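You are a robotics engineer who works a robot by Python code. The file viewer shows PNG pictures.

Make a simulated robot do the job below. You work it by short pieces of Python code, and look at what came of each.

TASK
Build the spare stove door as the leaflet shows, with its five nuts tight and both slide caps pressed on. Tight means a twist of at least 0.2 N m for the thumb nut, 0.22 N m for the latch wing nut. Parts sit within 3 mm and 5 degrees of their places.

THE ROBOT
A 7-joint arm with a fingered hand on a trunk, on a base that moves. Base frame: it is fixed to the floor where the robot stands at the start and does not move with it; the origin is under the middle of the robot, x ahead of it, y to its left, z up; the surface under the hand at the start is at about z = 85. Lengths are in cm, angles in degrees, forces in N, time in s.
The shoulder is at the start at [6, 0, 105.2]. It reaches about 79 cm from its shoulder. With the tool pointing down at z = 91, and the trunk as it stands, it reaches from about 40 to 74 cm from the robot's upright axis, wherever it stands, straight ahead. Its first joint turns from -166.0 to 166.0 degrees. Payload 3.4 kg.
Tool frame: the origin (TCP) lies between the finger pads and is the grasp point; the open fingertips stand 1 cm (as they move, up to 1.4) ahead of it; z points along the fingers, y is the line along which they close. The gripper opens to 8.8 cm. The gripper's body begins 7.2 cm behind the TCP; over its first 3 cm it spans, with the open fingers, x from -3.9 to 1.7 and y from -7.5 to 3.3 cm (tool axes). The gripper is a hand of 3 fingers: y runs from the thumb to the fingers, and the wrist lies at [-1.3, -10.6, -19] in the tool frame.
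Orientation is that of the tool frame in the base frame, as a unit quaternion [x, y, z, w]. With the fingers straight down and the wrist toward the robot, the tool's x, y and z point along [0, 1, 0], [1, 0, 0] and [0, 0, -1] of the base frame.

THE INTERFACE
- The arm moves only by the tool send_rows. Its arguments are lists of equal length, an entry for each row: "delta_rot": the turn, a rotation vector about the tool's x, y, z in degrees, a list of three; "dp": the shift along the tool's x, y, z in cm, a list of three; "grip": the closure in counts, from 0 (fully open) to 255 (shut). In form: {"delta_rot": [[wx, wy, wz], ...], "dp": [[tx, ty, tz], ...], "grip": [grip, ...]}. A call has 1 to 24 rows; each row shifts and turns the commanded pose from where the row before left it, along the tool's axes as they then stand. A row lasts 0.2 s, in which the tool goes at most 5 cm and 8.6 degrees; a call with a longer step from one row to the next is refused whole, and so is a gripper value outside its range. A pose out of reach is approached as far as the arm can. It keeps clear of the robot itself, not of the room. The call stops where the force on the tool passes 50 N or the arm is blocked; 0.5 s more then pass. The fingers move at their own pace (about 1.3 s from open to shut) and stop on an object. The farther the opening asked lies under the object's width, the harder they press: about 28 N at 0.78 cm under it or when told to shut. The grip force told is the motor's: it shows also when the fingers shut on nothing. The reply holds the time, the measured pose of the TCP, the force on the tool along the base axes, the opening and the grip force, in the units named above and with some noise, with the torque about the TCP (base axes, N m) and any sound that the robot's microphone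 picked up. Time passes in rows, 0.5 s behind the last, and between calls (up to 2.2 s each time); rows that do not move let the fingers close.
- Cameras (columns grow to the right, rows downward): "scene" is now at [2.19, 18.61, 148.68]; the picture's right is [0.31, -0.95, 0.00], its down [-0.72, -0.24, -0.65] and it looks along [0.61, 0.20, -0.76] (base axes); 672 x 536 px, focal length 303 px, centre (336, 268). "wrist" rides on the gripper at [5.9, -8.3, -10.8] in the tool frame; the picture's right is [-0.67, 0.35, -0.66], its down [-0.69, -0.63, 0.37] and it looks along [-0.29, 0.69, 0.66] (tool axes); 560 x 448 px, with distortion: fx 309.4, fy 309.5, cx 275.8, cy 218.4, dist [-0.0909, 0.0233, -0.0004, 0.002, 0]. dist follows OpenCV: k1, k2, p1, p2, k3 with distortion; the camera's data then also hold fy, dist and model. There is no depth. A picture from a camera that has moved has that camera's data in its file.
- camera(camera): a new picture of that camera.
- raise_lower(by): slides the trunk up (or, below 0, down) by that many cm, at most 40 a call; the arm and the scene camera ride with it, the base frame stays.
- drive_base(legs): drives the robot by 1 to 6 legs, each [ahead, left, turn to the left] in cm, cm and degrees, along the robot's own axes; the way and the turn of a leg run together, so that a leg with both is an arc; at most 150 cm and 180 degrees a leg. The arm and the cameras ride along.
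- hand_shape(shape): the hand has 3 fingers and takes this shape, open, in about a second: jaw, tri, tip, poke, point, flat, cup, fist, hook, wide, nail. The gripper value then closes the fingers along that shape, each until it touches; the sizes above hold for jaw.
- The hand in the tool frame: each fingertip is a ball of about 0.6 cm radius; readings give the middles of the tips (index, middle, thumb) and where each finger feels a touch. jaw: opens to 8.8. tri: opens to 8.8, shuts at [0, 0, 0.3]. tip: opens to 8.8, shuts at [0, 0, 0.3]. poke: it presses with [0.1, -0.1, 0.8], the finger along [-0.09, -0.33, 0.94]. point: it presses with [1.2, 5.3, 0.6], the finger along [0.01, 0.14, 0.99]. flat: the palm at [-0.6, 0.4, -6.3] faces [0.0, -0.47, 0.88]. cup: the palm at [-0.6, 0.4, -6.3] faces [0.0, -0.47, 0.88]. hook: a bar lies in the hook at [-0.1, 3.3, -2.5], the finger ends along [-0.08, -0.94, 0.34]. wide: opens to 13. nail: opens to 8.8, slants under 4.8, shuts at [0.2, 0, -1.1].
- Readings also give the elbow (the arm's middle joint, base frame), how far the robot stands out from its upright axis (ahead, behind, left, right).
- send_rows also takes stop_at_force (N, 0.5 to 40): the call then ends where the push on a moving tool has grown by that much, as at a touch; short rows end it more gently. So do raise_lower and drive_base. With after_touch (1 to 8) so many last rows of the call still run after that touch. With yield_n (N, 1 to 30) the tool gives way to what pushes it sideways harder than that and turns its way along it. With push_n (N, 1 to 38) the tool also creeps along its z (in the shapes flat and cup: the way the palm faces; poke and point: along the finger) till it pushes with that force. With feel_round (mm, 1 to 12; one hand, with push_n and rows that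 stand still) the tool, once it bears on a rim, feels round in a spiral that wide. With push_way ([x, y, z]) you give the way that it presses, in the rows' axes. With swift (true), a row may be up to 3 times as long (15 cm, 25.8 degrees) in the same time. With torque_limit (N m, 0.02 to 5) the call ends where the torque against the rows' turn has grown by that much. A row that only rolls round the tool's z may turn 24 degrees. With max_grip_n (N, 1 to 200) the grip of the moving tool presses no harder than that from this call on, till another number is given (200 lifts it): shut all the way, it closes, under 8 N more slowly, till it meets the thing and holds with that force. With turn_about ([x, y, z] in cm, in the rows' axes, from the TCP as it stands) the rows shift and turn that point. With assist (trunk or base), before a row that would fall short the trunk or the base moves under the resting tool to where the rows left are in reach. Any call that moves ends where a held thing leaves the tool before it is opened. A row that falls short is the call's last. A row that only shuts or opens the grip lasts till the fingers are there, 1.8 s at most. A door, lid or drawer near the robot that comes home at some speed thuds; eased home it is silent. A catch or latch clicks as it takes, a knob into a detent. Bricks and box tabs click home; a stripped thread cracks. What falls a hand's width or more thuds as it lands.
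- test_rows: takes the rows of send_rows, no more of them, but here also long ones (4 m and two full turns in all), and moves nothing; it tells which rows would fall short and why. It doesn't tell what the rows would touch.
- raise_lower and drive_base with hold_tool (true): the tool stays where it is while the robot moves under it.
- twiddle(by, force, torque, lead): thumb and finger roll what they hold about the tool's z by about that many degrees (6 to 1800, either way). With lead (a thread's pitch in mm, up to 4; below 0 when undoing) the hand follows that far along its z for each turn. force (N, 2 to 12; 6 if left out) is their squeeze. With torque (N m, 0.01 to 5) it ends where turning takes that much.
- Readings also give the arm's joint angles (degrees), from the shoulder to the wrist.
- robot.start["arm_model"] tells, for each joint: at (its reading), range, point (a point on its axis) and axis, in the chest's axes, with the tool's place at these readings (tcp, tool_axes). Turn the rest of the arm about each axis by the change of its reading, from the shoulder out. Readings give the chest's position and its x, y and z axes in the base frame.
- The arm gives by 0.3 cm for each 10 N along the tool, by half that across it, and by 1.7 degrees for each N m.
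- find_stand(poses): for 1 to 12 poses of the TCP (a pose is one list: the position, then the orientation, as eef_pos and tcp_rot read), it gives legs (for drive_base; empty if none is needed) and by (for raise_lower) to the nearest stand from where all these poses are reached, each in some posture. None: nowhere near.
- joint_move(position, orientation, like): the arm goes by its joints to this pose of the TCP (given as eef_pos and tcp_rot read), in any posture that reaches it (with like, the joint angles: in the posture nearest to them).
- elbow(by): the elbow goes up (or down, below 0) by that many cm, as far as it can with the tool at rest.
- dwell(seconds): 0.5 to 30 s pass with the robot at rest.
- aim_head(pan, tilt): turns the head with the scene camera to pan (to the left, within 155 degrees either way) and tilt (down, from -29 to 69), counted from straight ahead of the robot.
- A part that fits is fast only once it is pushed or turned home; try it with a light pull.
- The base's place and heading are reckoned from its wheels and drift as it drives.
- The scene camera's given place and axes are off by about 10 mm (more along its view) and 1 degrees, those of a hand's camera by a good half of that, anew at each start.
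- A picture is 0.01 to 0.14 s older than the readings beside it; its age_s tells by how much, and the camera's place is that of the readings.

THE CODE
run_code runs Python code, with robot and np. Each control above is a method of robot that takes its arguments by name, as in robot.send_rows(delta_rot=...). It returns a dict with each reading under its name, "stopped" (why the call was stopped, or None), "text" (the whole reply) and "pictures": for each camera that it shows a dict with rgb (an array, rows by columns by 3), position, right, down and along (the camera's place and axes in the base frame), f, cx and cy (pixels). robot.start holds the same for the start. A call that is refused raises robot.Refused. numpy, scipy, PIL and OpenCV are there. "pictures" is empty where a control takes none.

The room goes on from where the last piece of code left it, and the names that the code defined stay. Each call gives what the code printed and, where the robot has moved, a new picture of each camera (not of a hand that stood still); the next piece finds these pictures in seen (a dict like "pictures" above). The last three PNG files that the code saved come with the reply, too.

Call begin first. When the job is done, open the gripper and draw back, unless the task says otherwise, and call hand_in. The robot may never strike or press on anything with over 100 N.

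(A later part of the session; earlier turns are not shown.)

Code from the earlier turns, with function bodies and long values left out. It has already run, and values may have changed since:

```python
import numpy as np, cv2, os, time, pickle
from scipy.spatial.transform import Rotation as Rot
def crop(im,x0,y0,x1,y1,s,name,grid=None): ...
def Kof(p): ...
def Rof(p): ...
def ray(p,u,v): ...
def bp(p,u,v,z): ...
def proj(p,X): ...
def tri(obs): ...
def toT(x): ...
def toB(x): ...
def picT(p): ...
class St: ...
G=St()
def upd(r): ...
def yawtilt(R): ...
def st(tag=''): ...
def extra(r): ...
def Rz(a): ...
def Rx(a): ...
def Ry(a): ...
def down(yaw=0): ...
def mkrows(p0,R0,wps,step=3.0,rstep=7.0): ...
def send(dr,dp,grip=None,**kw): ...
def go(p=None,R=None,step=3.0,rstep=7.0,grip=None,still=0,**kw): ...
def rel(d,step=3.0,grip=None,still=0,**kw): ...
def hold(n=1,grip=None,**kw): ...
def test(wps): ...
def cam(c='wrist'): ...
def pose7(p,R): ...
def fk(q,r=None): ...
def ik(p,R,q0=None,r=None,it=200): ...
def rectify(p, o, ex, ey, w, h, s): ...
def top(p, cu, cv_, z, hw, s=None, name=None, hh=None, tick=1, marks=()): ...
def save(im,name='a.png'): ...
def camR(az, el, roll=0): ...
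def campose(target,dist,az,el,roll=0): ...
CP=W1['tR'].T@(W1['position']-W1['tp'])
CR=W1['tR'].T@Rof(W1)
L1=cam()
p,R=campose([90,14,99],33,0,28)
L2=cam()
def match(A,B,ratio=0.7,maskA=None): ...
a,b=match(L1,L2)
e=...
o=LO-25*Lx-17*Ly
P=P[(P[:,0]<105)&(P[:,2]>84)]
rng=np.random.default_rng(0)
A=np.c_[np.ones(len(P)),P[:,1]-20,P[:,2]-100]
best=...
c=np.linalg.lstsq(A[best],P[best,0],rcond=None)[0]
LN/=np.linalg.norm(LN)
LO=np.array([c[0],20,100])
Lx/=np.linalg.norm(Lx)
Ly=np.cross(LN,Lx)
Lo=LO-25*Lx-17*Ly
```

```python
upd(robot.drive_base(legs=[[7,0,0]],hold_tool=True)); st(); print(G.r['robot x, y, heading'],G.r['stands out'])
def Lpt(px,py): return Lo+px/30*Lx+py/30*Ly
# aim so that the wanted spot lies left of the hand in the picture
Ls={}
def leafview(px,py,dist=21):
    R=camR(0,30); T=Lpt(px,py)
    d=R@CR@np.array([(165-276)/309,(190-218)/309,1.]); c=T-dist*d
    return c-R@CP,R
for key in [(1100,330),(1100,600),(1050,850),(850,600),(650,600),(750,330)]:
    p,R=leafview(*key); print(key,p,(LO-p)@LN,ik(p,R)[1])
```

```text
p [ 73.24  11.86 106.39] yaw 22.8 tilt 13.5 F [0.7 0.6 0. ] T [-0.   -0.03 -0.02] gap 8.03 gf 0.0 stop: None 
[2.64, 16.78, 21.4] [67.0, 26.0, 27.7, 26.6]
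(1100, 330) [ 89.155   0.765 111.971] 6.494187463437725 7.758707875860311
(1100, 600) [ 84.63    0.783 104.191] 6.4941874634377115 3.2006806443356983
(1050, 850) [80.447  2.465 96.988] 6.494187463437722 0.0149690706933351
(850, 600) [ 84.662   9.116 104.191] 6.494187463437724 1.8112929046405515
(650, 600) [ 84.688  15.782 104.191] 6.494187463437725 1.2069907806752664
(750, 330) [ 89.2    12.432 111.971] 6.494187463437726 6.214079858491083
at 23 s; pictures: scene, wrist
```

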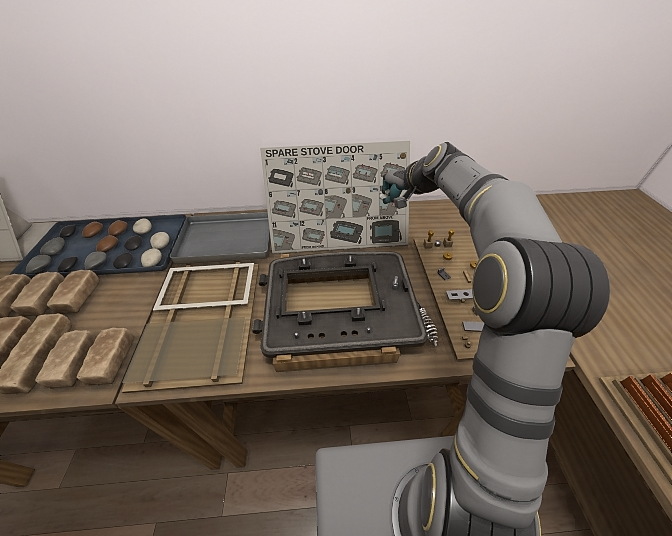

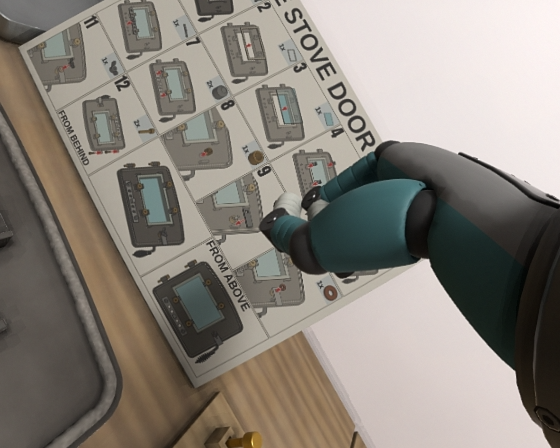

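```python
def leafview(px,py,dist=20,el=8):
    R=camR(0,el); T=Lpt(px,py)
    d=R@CR@np.array([(175-276)/309,(200-218)/309,1.]); c=T-dist*d
    return c-R@CP,R
keys=[(1050,850,25),(1100,600,12),(950,330,0),(750,600,12),(700,850,25),(300,850,25),(300,600,12),(500,330,0)]
for k in keys:
    p,R=leafview(k[0],k[1],20,k[2]); print(k,p,(LO-p)@LN,ik(p,R)[1])
```

```text
(1050, 850, 25) [80.557  3.601 95.756] 5.784077948868019 0.006162345159798812
(1100, 600, 12) [ 83.58    1.918 102.033] 6.320898808078149 0.01717340346239
(950, 330, 0) [ 87.263   6.9   108.746] 6.528222808160749 0.007949581954986372
(750, 600, 12) [ 83.625  13.584 102.033] 6.320898808078161 0.007470499114106763
(700, 850, 25) [80.602 15.267 95.756] 5.784077948868008 0.005144632373649706
(300, 850, 25) [80.654 28.6   95.756] 5.784077948868008 0.010090066061348114
(300, 600, 12) [ 83.683  28.584 102.033] 6.32089880807815 0.006999045739305985
(500, 330, 0) [ 87.321  21.9   108.746] 6.52822280816075 0.010451158984839354
at 23 s; pictures: none, as the robot has not moved
```

```python
keys=[(1050,850,36),(1100,600,12),(950,330,0),(750,600,12),(700,850,36),(300,850,36),(300,600,12),(500,330,0)]
Ls=[]
for k in keys:
    p,R=leafview(k[0],k[1],20,k[2]); print(k,p,(LO-p)@LN)
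    go(p,R,still=1)
    if G.r['stopped']: st();break
    Ls.append(cam())
st()
def lrect(P,px,py,w=540,h=300,s=2.0):
    return rectify(P,Lpt(px-w/2,py-h/2),Lx,Ly,w/30,h/30,30*s)
ims=[lrect(P,k[0],k[1],s=1.7) for P,k in zip(Ls,keys)]
save(np.vstack([np.hstack(ims[0:2]),np.hstack(ims[2:4])]),'a.png')
save(np.vstack([np.hstack(ims[4:6]),np.hstack(ims[6:8])]),'b.png')
```

```text
(1050, 850, 36) [81.681  3.601 96.319] 5.09585960692514
(1100, 600, 12) [ 83.58    1.918 102.033] 6.320898808078149
(950, 330, 0) [ 87.263   6.9   108.746] 6.528222808160749
(750, 600, 12) [ 83.625  13.584 102.033] 6.320898808078161
(700, 850, 36) [81.726 15.267 96.319] 5.095859606925142
(300, 850, 36) [81.777 28.6   96.319] 5.095859606925143
(300, 600, 12) [ 83.683  28.584 102.033] 6.32089880807815
(500, 330, 0) [ 87.321  21.9   108.746] 6.52822280816075
 p [ 87.37  21.85 108.57] yaw 28.4 tilt 41.2 F [-0.2 -1.   0.1] T [ 0.01 -0.03  0.03] gap 8.03 gf 0.2 stop: None joints allow a turn about the tool's z of: [20.0, -20.0]
at 35 s; pictures: scene, wrist, a.png, b.png
```

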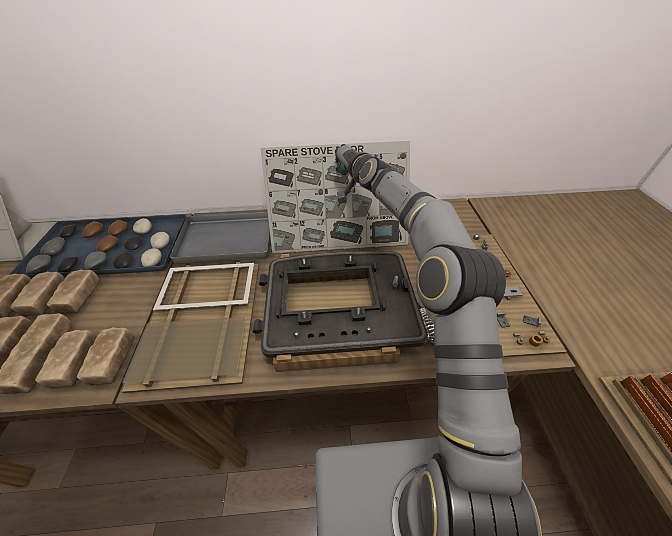

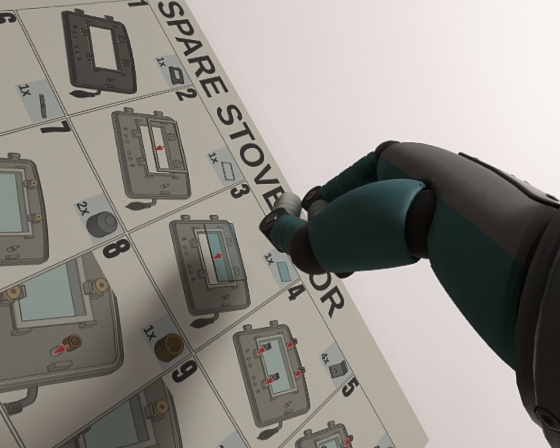

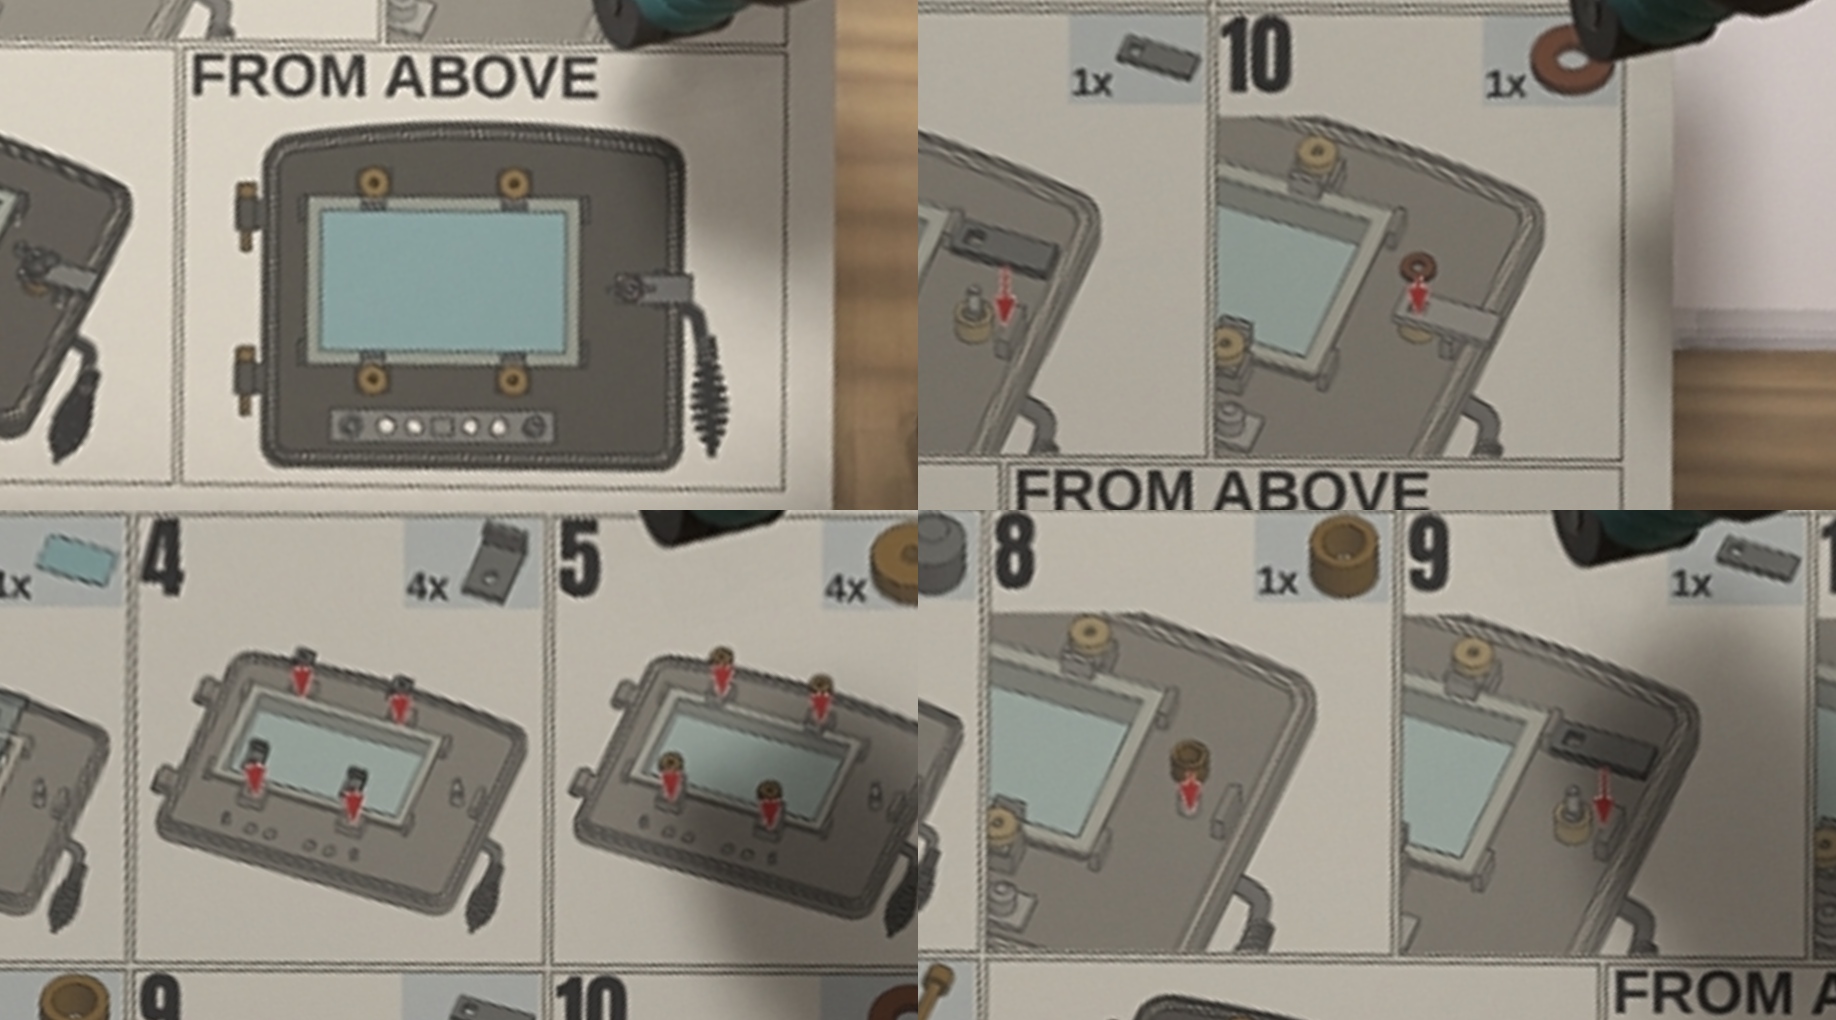

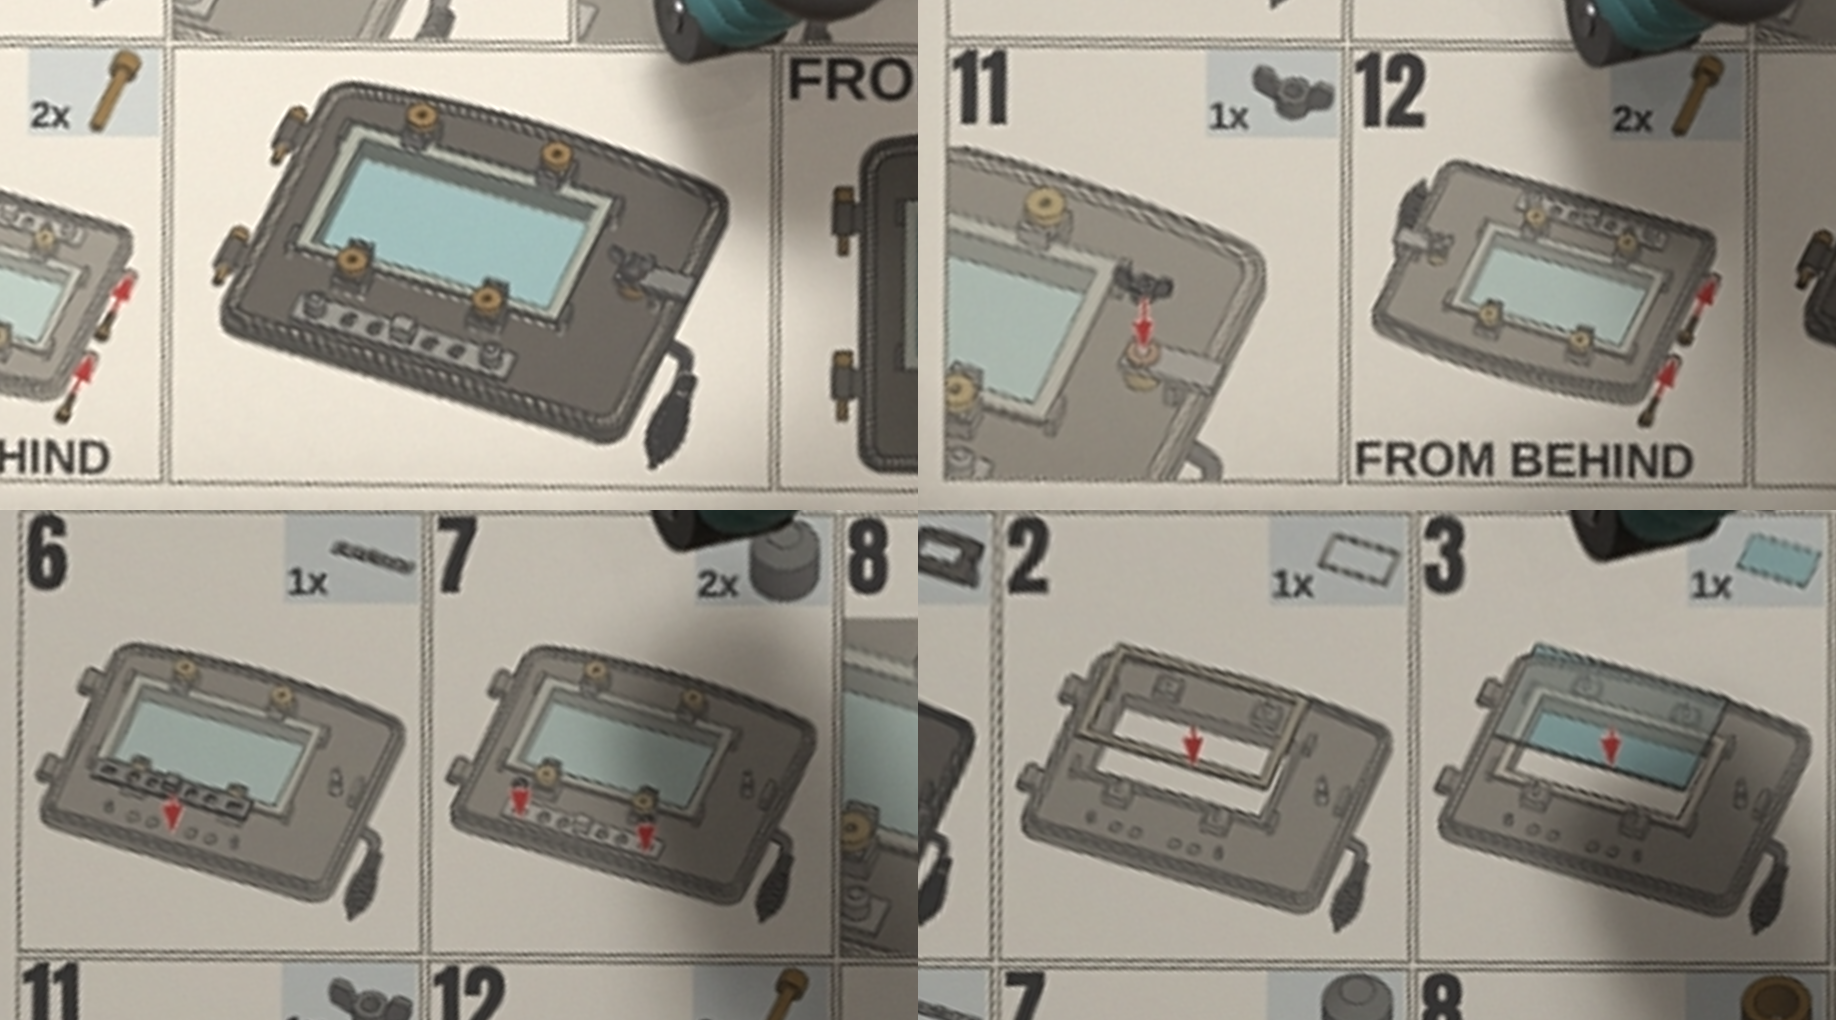

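```python
def view(T,dist,az,el,roll=0,px=(175,205)):
    R=camR(az,el,roll); d=R@CR@np.array([(px[0]-276)/309,(px[1]-218)/309,1.]); d/=np.linalg.norm(d)
    c=np.array(T,float)-dist*d
    return c-R@CP,R
go([72,20,112],camR(0,30)); st()
Vs=[]
for T,dist,az,el,roll in [([62,24,91],30,0,60,0),([66,36,91],27,20,65,0),([66,12,91],27,-10,65,0),([54,24,91],27,30,65,0)]:
    p,R=view(T,dist,az,el,roll); e=ik(p,R); print(p,e)
    if e[1]<0.1 and p[2]>99:
        go(p,R,still=1); st(); Vs.append(cam())
save(np.vstack([np.hstack([crop(v,0,0,560,448,1.5,None) for v in Vs[:2]]),np.hstack([crop(v,0,0,560,448,1.5,None) for v in Vs[2:4]])]))
```

```text
p [ 71.82  19.97 112.02] yaw 22.5 tilt 11.6 F [ 0.4 -0.1  0.6] T [ 0.01 -0.   -0.02] gap 8.03 gf 0.0 stop: None joints allow a turn about the tool's z of: [90.0, -50.0]
[ 60.167  16.194 106.107] (array([ 11.04 ,  18.691,   8.846,  81.066,  12.432,  65.594, -27.15 ]), np.float64(0.0015446608552574254))
 p [ 60.22  16.16 106.03] yaw 23.6 tilt 18.6 F [-1.  -0.3 -0.3] T [-0.01 -0.04  0.01] gap 8.03 gf 0.1 stop: None joints allow a turn about the tool's z of: [110.0, -70.0]
[ 68.489  29.194 103.308] (array([ -8.76 ,  63.409,  11.918,  13.777,   3.839,  92.247, -26.018]), np.float64(0.7758800368148766))
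[ 64.753   4.862 103.308] (array([ 18.147,  38.898,   3.456,  55.529,  12.487,  76.164, -27.481]), np.float64(0.011796954606117585))
 p [ 64.87   4.92 103.37] yaw 14.0 tilt 24.1 F [ 0.1  0.1 -0.3] T [0. 0. 0.] gap 8.03 gf 0.0 stop: None joints allow a turn about the tool's z of: [90.0, -30.0]
[ 57.633  17.73  103.308] (array([  9.499,  23.821,  10.628,  78.908,  13.18 ,  75.078, -52.845]), np.float64(0.006787890988006868))
 p [ 57.52  17.82 103.18] yaw 54.3 tilt 23.4 F [-0.2 -0.9 -0.6] T [ 0.01 -0.    0.  ] gap 8.03 gf 0.1 stop: None joints allow a turn about the tool's z of: [150.0, -50.0]
Traceback (most recent call last):
  File "code13", line 12, in <module>
    save(np.vstack([np.hstack([crop(v,0,0,560,448,1.5,None) for v in Vs[:2]]),np.hstack([crop(v,0,0,560,448,1.5,None) for v in Vs[2:4]])]))
         ~~~~~~~~~^^^^^^^^^^^^^^^^^^^^^^^^^^^^^^^^^^^^^^^^^^^^^^^^^^^^^^^^^^^^^^^^^^^^^^^^^^^^^^^^^^^^^^^^^^^^^^^^^^^^^^^^^^^^^^^^^^^^^^^^
ValueError: all the input array dimensions except for the concatenation axis must match exactly, but along dimension 1, the array at index 0 has size 1680 and the array at index 1 has size 840
at 42 s; pictures: scene, wrist
```

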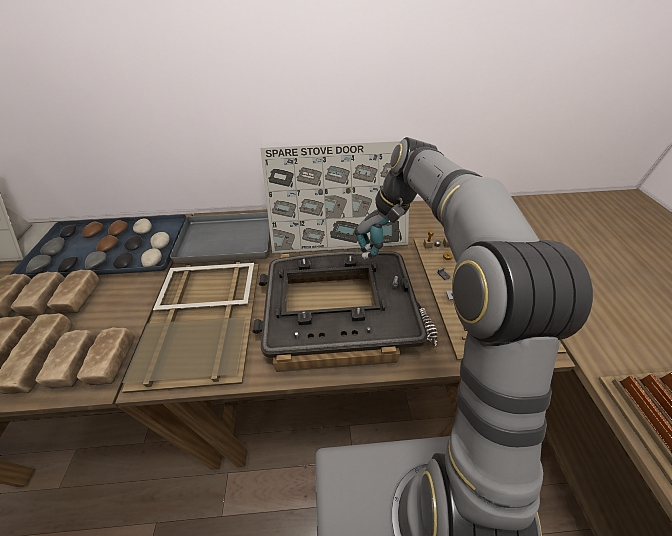

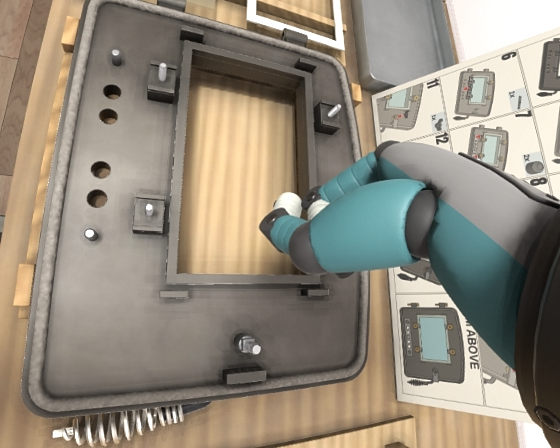

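```python
for i,n in enumerate('abc'): crop(Vs[i],0,0,440,448,2.5,n+'.png',50)
```

```text
at 42 s; pictures: a.png, b.png, c.png
```

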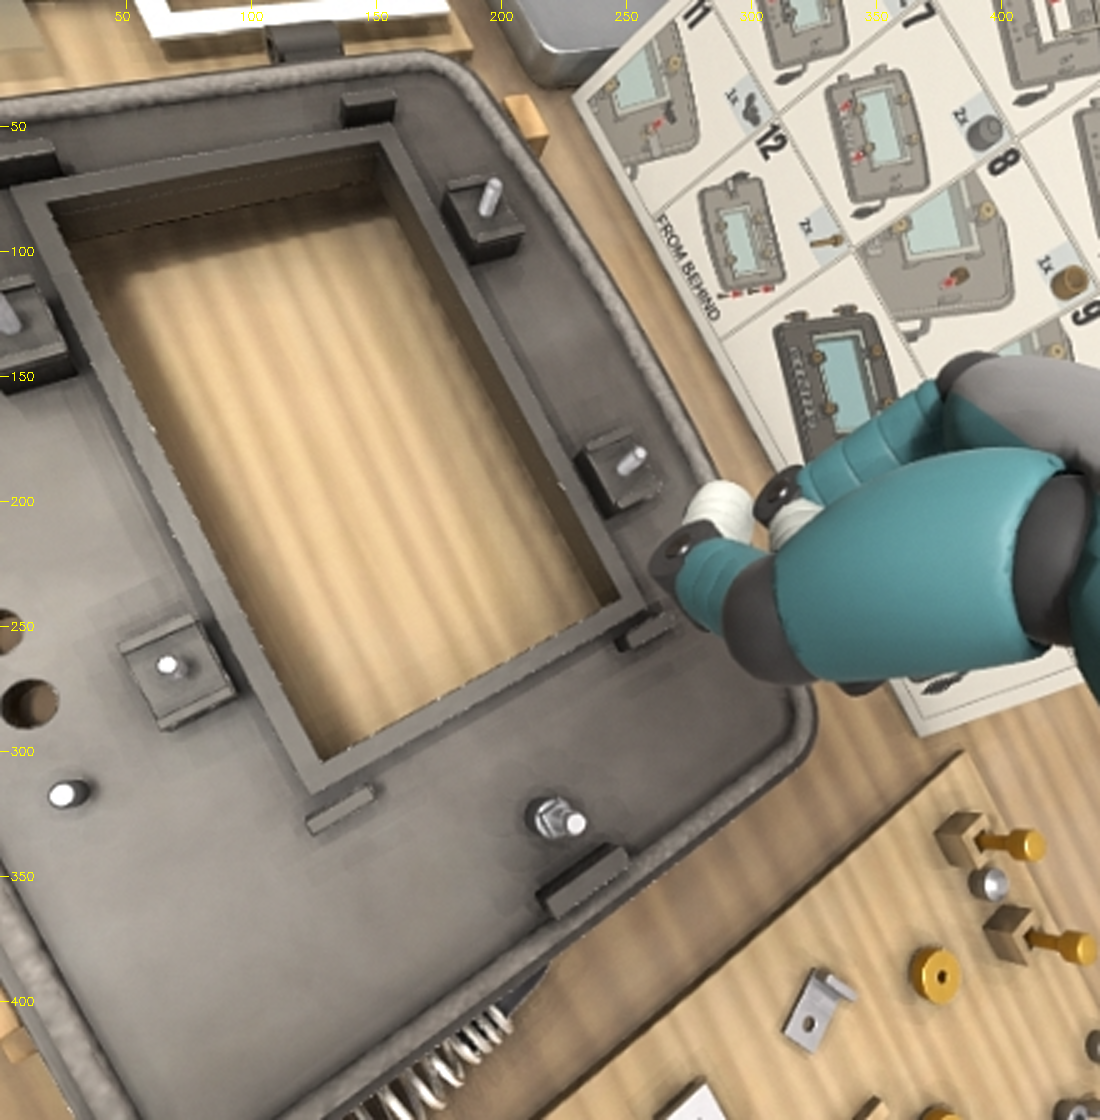

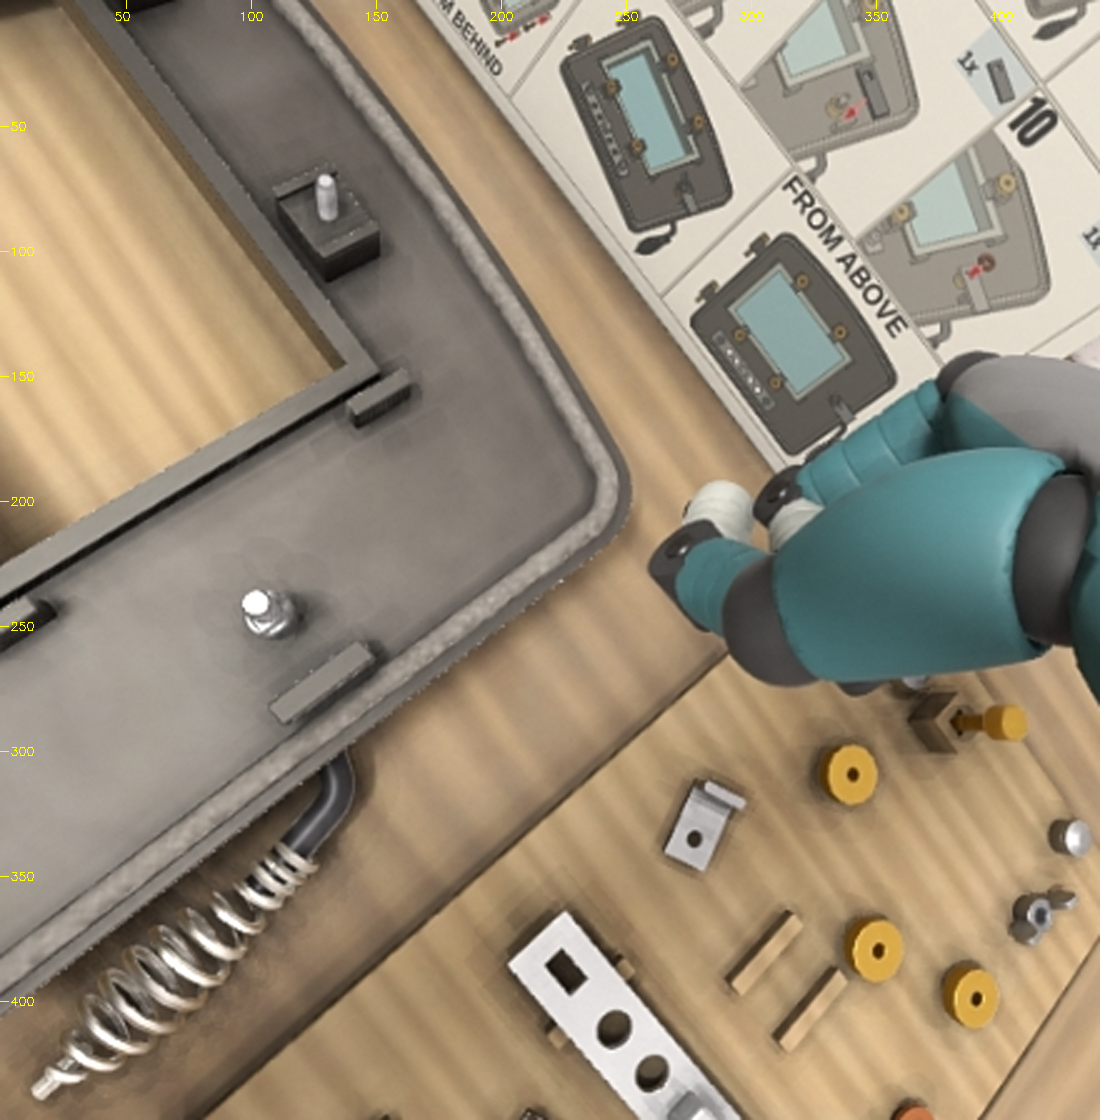

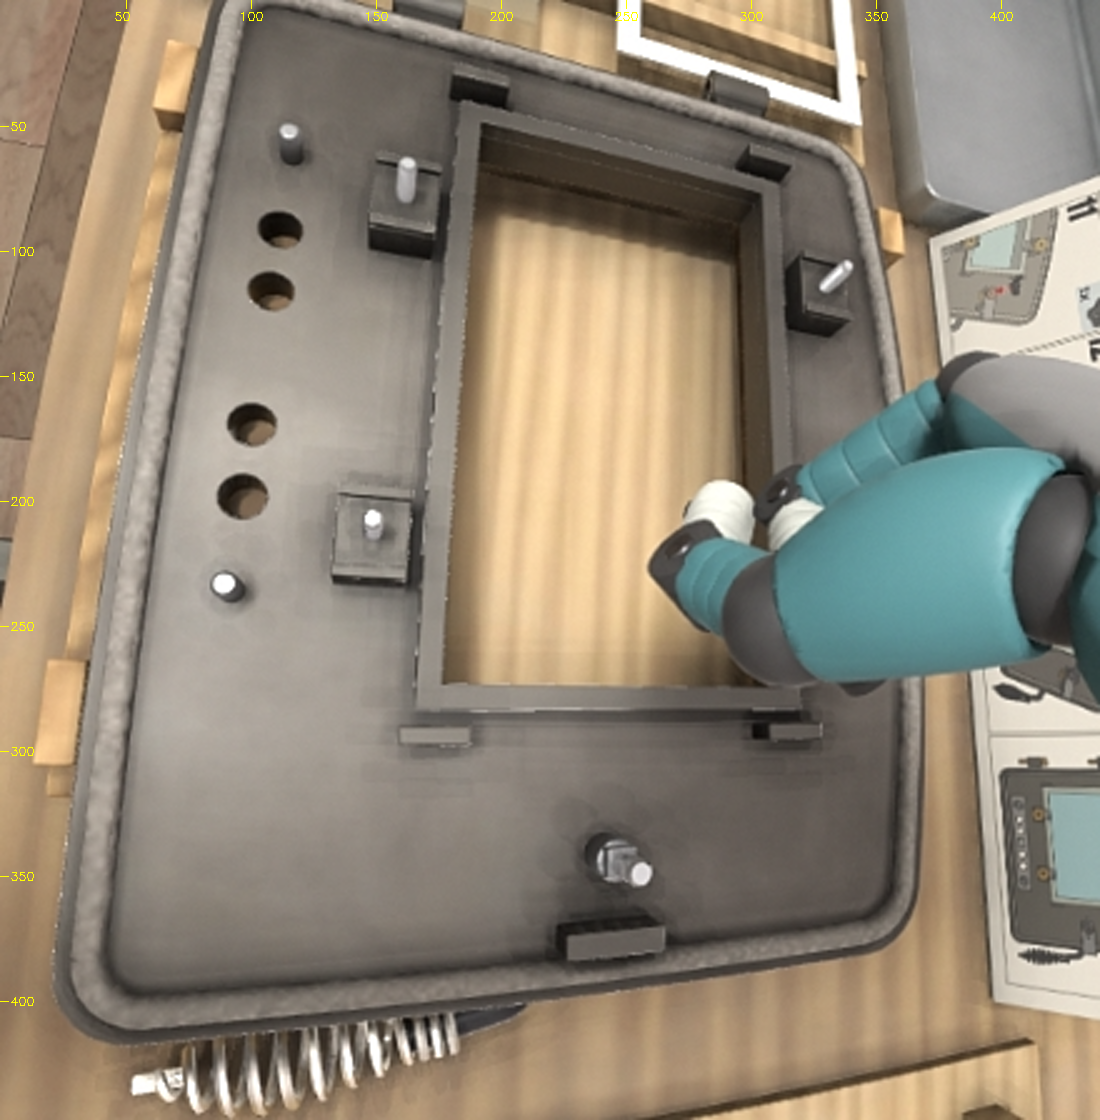

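```python
plan=[([54,28,91],27,60,55,0),([62,20,91],27,-30,50,0),([66,20,91],28,-60,45,0),([72,22,91],27,0,42,0),([72,12,90],28,-35,45,-20),([72,5,90],28,30,45,20),
([76,-12,86],28,-20,50,0),([78,-18,86],27,-45,48,0),([72,-14,86],26,10,55,0),([62,-14,86],25,-20,65,0),([52,-14,86],25,-20,70,0),([50,-14,86],26,20,55,0),([52,-16,86],27,-70,50,0),([60,-14,86],33,-20,60,20),([58,-10,86],32,-20,45,-25)]
Ts=[]
for T,dist,az,el,roll in plan:
    p,R=view(T,dist,az,el,roll); e=ik(p,R); print(p,e[0].round(0),round(e[1],2),np.round(yawtilt(R)))
```

```text
[ 59.213  22.535 103.123] [ 10.  30.  19.  73.  16.  78. -78.] 0.0 [83. 14.]
[ 55.627  15.312 102.891] [  7.  -2.   6. 114.  -1.  39.   9.] 0.0 [-8.  9.]
[ 57.216  20.348 103.419] [-10.   4.   8. 107. -35.  52.  73.] 0.0 [-38.   4.]
[ 67.201  14.753 102.334] [ 12.  22.   8.  86.  21.  41. -41.] 0.0 [22.  1.]
[ 66.503   9.603 103.983] [-1. 24. -5. 79. -7. 50. -5.] 0.01 [ 0. 15.]
[ 70.604  -6.029 100.388] [ 34.  67.  10.  19.  31.  86. -63.] 2.94 [38. 15.]
[ 70.082 -17.756  98.78 ] [ 35.  73.  -5.   7.  25.  75. -38.] 2.05 [2. 9.]
[ 70.339 -20.587  97.773] [ 34.  71. -12.  14.  22.  64. -15.] 1.03 [-23.   7.]
[ 71.466 -21.263  97.201] [ 38.  69.   4.  18.  21.  74. -70.] 7.58 [33. 14.]
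[ 59.986 -20.582  96.374] [ 41.  69.  -7.  16.  23.  87. -43.] 1.26 [ 4. 24.]
[ 50.834 -20.891  96.303] [ 44.  51.  -9.  48.  22.  83. -53.] 0.01 [ 5. 29.]
[ 50.735 -21.246  97.201] [ 50.  51.  -2.  47.  25.  89. -95.] 0.01 [43. 14.]
[ 44.105 -15.495  97.891] [ 35.   5. -14. 116.   9.  31.  -7.] 0.01 [-48.   9.]
[ 51.42  -21.688 102.318] [ 48.  42. -11.  56.  34.  78. -43.] 0.02 [-11.  22.]
[ 52.028 -12.805 103.832] [ 36.  13.  -5.  94.  21.  52. -75.] 0.0 [18. 19.]
at 42 s; pictures: none, as the robot has not moved
```

```python
plan=[([54,28,91],27,60,55,0),([62,20,91],27,-30,50,0),([66,20,91],28,-60,45,0),([72,22,91],27,0,42,0),([72,12,90],28,-35,45,-20),([68,5,90],29,15,42,15),
([74,-12,86],30,-25,42,0),([78,-18,86],29,-50,42,0),([62,-14,86],27,-25,55,0),([52,-14,86],26,-20,66,0),([50,-14,86],27,20,52,0),([53,-16,86],28,-60,50,0),([60,-14,86],33,-20,56,20),([58,-10,86],32,-20,45,-25)]
Ts=[]
for T,dist,az,el,roll in plan:
    p,R=view(T,dist,az,el,roll); e=ik(p,R)
    if e[1]>0.1: print('skip',T); continue
    if min(p[2],G.p[2])<101 and max(p[1],G.p[1])>0:
        go([p[0],p[1],max(p[2],G.p[2],102)],R)
    go(p,R,still=2); st(); 
    if G.r['stopped']: break
    Ts.append(cam())
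def montage(ims,n=3,s=1.0,name='a.png'):
    ims=[i['rgb'] if isinstance(i,dict) else i for i in ims]
    h=max(i.shape[0] for i in ims);w=max(i.shape[1] for i in ims)
    ims=[cv2.copyMakeBorder(i,0,h-i.shape[0]+2,0,w-i.shape[1]+2,0) for i in ims]
    while len(ims)%n: ims.append(ims[0]*0)
    M=np.vstack([np.hstack(ims[i:i+n]) for i in range(0,len(ims),n)])
    if s!=1: M=cv2.resize(M,None,fx=s,fy=s,interpolation=cv2.INTER_CUBIC)
    save(M,name)
montage(Ts[:6],3,1,'a.png');montage(Ts[6:],3,1,'b.png')
```

```text
p [ 59.21  22.38 103.18] yaw 82.6 tilt 13.7 F [-0.4  1.2 -0.7] T [ 0.   -0.02 -0.01] gap 8.03 gf 0.1 stop: None mean force: [0.06, 0.45, 0.22] | joints allow a turn about the tool's z of: [190.0, -40.0]
 p [ 55.81  15.23 103.05] yaw -7.3 tilt 8.8 F [0.3 0.4 0.1] T [0.01 0.01 0.02] gap 8.03 gf 0.0 stop: None mean force: [0.14, -0.22, 0.13] | joints allow a turn about the tool's z of: [120.0, -140.0]
 p [ 57.28  20.46 103.2 ] yaw -37.7 tilt 3.5 F [ 0.3  0.1 -0.6] T [-0.03  0.01 -0.01] gap 8.03 gf 0.1 stop: None mean force: [-0.2, -0.16, 0.52] | joints allow a turn about the tool's z of: [90.0, -180.0]
 p [ 67.21  14.63 102.13] yaw 22.2 tilt 1.0 F [ 1.  -0.2  0.1] T [ 0.01 -0.03 -0.03] gap 8.03 gf 0.2 stop: None mean force: [0.5, 0.62, 0.29] | joints allow a turn about the tool's z of: [120.0, -60.0]
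 p [ 66.57   9.69 104.11] yaw 0.1 tilt 15.2 F [-0.5  0.  -1.1] T [-0.02  0.04  0.  ] gap 8.03 gf 0.0 stop: None mean force: [0.07, -0.7, 0.26] | joints allow a turn about the tool's z of: [90.0, -60.0]
 p [ 63.01  -5.31 101.33] yaw 27.1 tilt 11.5 F [-0.5  0.  -0.1] T [0.02 0.01 0.02] gap 8.03 gf 0.0 stop: None mean force: [-0.18, -0.14, 0.06] | joints allow a turn about the tool's z of: [140.0, -30.0]
 p [ 65.08 -16.47  99.84] yaw -2.9 tilt 0.8 F [-0.9  0.  -0.7] T [0.01 0.02 0.02] gap 8.03 gf 0.1 stop: None mean force: [0.57, -0.85, -0.15] | joints allow a turn about the tool's z of: [100.0, -30.0]
 p [ 68.21 -18.48  98.96] yaw -27.6 tilt 0.5 F [0.1 0.1 0.8] T [-0.04 -0.01  0.01] gap 8.03 gf 0.1 stop: None mean force: [0.87, -0.72, 0.18] | joints allow a turn about the tool's z of: [50.0, -30.0]
 p [ 56.98 -19.86  98.16] yaw -2.3 tilt 13.7 F [ 0.2  0.6 -0.9] T [ 0.04  0.02 -0.01] gap 8.03 gf 0.0 stop: None mean force: [-0.83, 0.17, 0.12] | joints allow a turn about the tool's z of: [110.0, -20.0]
 p [ 49.9  -20.68  97.3 ] yaw 4.1 tilt 24.4 F [-0.1  0.5 -0.4] T [-0.01  0.01  0.02] gap 8.03 gf 0.0 stop: None mean force: [-0.63, -0.3, -0.56] | joints allow a turn about the tool's z of: [130.0, -20.0]
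 p [ 49.91 -21.57  98.01] yaw 42.5 tilt 11.0 F [ 0.1 -0.5  0.8] T [-0.    0.02 -0.01] gap 8.03 gf 0.1 stop: None mean force: [-0.01, -0.02, 0.15] | joints allow a turn about the tool's z of: [200.0, -10.0]
 p [ 44.8  -16.76  98.79] yaw -37.5 tilt 8.8 F [0.6 0.3 0.3] T [0.02 0.01 0.02] gap 8.03 gf 0.1 stop: None mean force: [-0.27, -0.45, 0.32] | joints allow a turn about the tool's z of: [140.0, -120.0]
 p [ 50.32 -21.14 101.92] yaw -11.3 tilt 19.5 F [ 0.3 -0.4 -0.4] T [-0.01 -0.01 -0.01] gap 8.03 gf 0.1 stop: None mean force: [0.38, -0.07, 0.42] | joints allow a turn about the tool's z of: [110.0, -40.0]
 p [ 52.08 -12.87 103.72] yaw 18.1 tilt 18.9 F [-0.  -0.3 -0.1] T [ 0.   -0.02  0.  ] gap 8.03 gf 0.1 stop: None mean force: [-0.5, 0.21, -0.16] | joints allow a turn about the tool's z of: [40.0, -80.0]
at 68 s; pictures: scene, wrist, a.png, b.png
```

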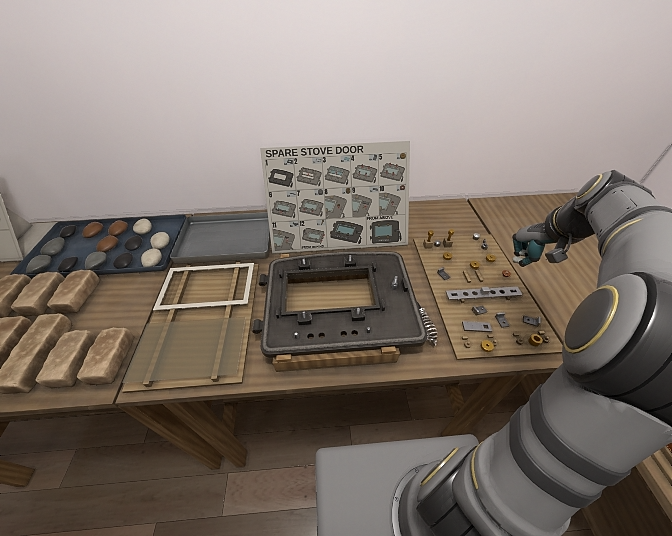

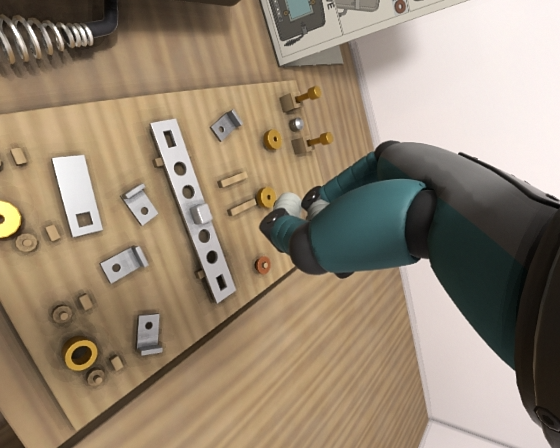

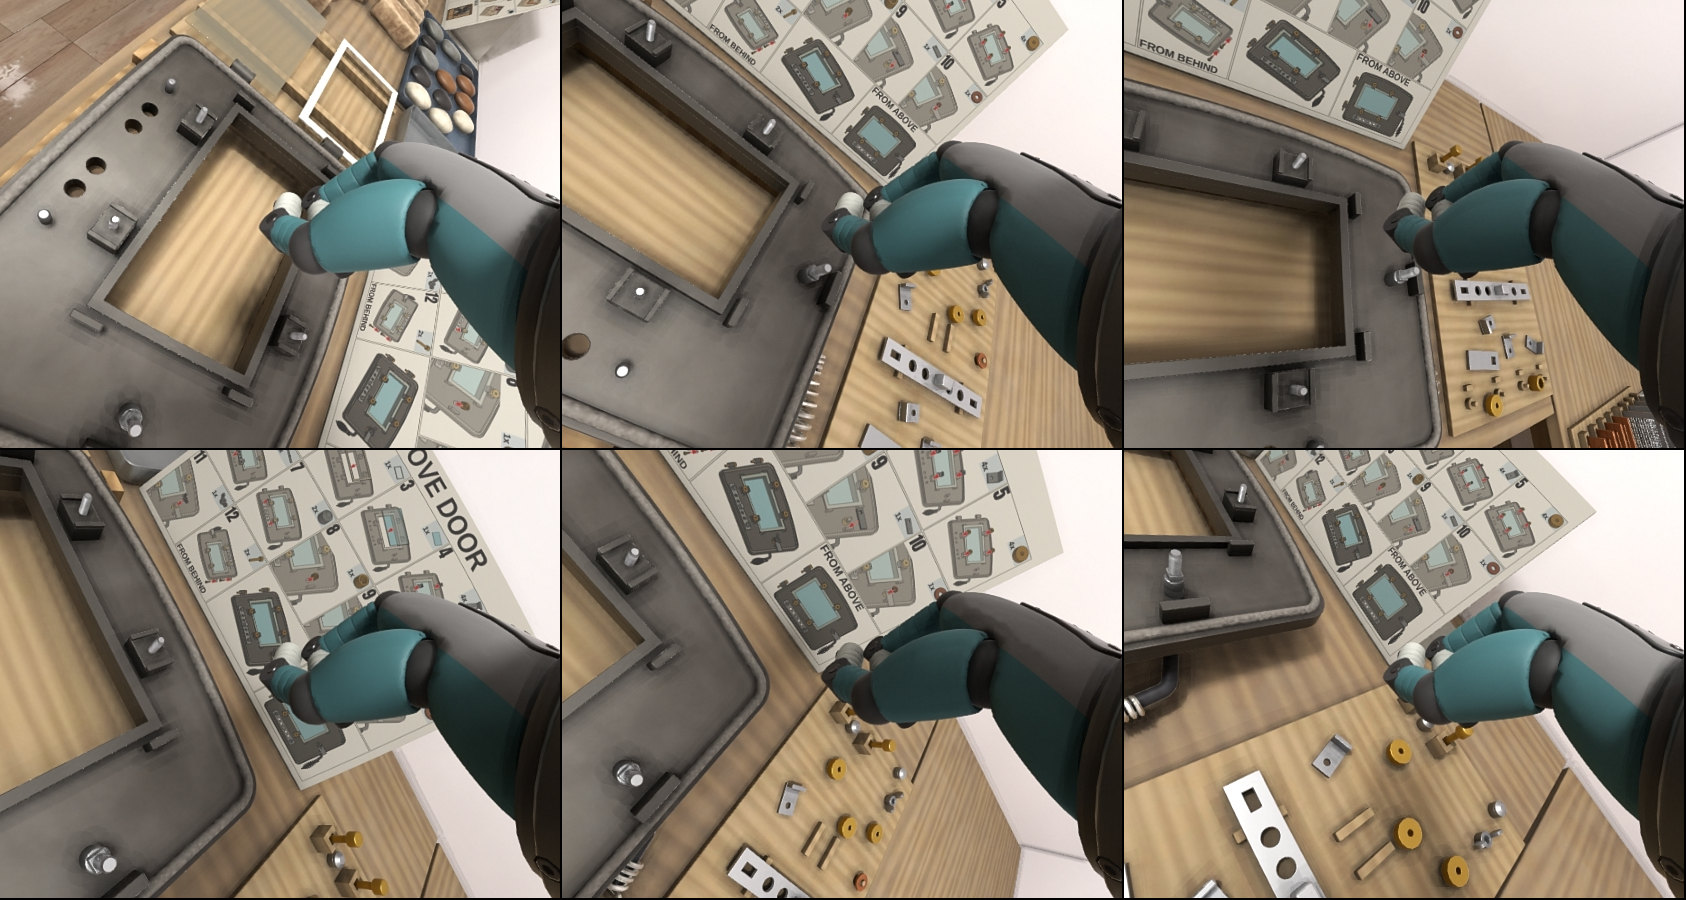

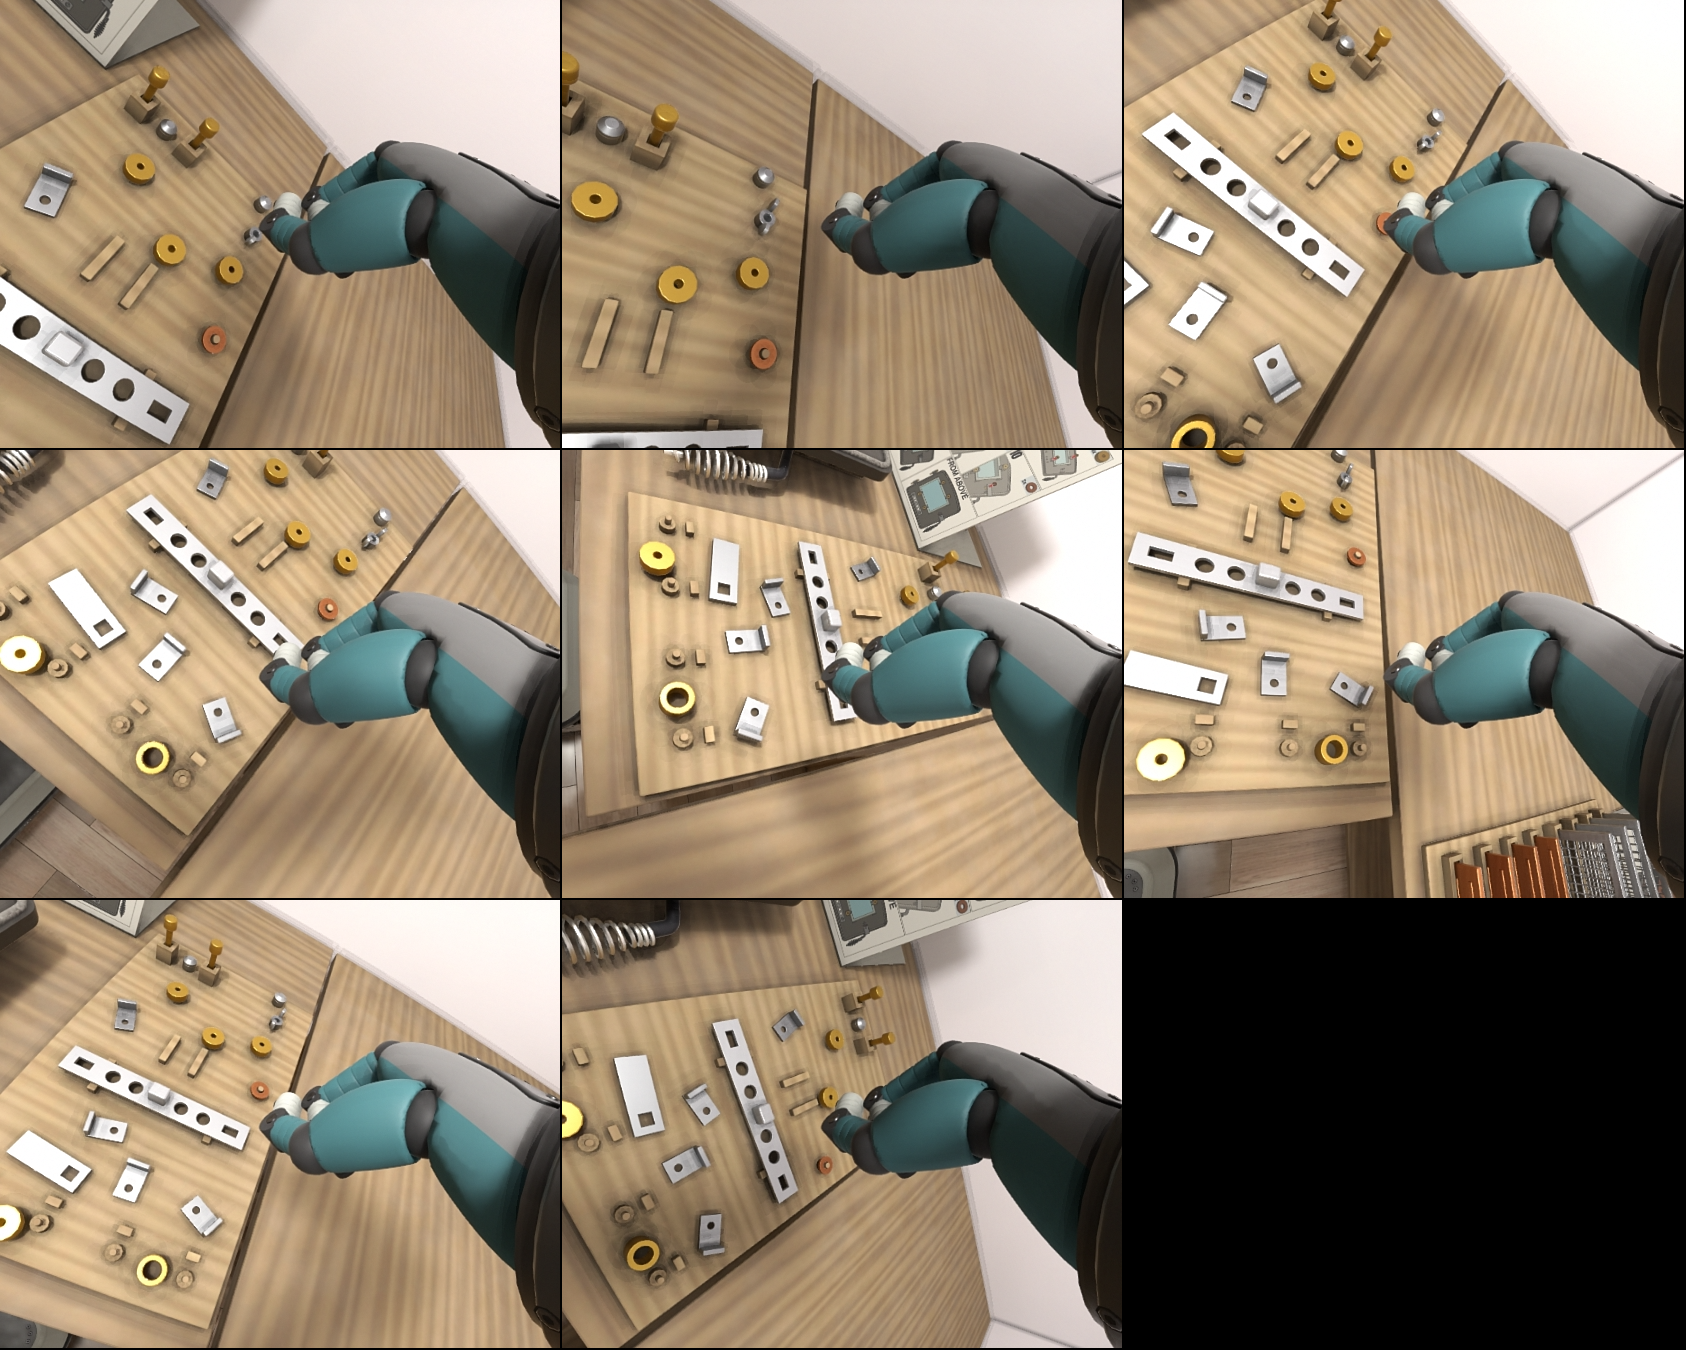

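```python
allv=Ls+Vs+Ts
cps=np.array([p['tR'].T@(p['position']-p['tp']) for p in allv]); crs=Rot.from_matrix([p['tR'].T@Rof(p) for p in allv])
print(cps.mean(0),cps.std(0)); CRm=crs.mean(); print(np.degrees((CRm.inv()*crs).as_rotvec()).std(0))
CP=cps.mean(0);CR=CRm.as_matrix()
handmask=np.full((448,560),255,np.uint8)
cv2.fillPoly(handmask,[np.array([(250,215),(275,183),(320,178),(378,132),(430,140),(560,185),(560,448),(510,448),(505,365),(425,272),(345,286),(295,282),(262,250)])],0)
sift=cv2.SIFT_create(contrastThreshold=0.015)
def feats(p,mask=handmask):
    g=cv2.cvtColor(p['rgb'],cv2.COLOR_RGB2GRAY)
    k,d=sift.detectAndCompute(g,mask)
    d=np.sqrt(d/(d.sum(1,keepdims=True)+1e-6))
    return np.array([x.pt for x in k])-0.25,d.astype(np.float32)
def norm(p,uv):
    K,d=Kof(p); n=cv2.undistortPointsIter(np.array(uv,float).reshape(-1,1,2),K,d,None,None,(3,50,1e-9))[:,0]
    return np.c_[n,np.ones(len(n))]
def maketracks(views,thr=8,Fs=None):
    Fs=Fs or [feats(p) for p in views]
    rays=[norm(p,f[0])@Rof(p).T for p,f in zip(views,Fs)]; rays=[r/np.linalg.norm(r,axis=1,keepdims=True) for r in rays]
    par={}
    def find(a):
        while par.setdefault(a,a)!=a: par[a]=par[par[a]];a=par[a]
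        return a
    bf=cv2.BFMatcher()
    for i in range(len(views)):
        for j in range(i+1,len(views)):
            m=[(a.queryIdx,a.trainIdx) for a,b in bf.knnMatch(Fs[i][1],Fs[j][1],k=2) if a.distance<0.75*b.distance]
            if len(m)<4: continue
            m=np.array(m); b=views[j]['position']-views[i]['position']
            r1=rays[i][m[:,0]];r2=rays[j][m[:,1]]
            n=np.cross(r1,b);n/=np.linalg.norm(n,axis=1,keepdims=True); e=np.abs((n*r2).sum(1))*309
            c=(r1*r2).sum(1); t=((r1@b)-c*(r2@b))/(1-c*c+1e-9); X=views[i]['position']+t[:,None]*r1
            ok=(e<thr)&(t>8)&(t<70)&(X[:,2]>83)&((X[:,2]<96)|(np.abs((X-LO)@LN)<2))
            if ok.sum()<4: continue
            for a,bb in m[ok]: par[find((i,a))]=find((j,bb))
    T={}
    for k in list(par): T.setdefault(find(k),[]).append(k)
    out=[]
    for t in T.values():
        if len(set(i for i,_ in t))!=len(t) or len(t)<2: continue
        obs=[(views[i],*Fs[i][0][a]) for i,a in t]; X,e=tri(obs)
        if np.abs(e).max()<thr*1.3: out.append((X,[(i,Fs[i][0][a],a) for i,a in t]))
    return out,Fs
t0=time.time();tracks,Fs=maketracks(allv);print(len(tracks),time.time()-t0)
print(np.bincount([i for X,t in tracks if len(t)>2 for i,_,_ in t]))
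```

```text
[  5.835  -8.328 -10.743] [0.083 0.074 0.09 ]
[0.082 0.085 0.074]
2753 18.61185598373413
[293 257 177 272 312 170 192 140 294 230 112  68 223 156 295 295 273 142  62 231 225 158  79 274 161]
at 68 s; pictures: none, as the robot has not moved
```

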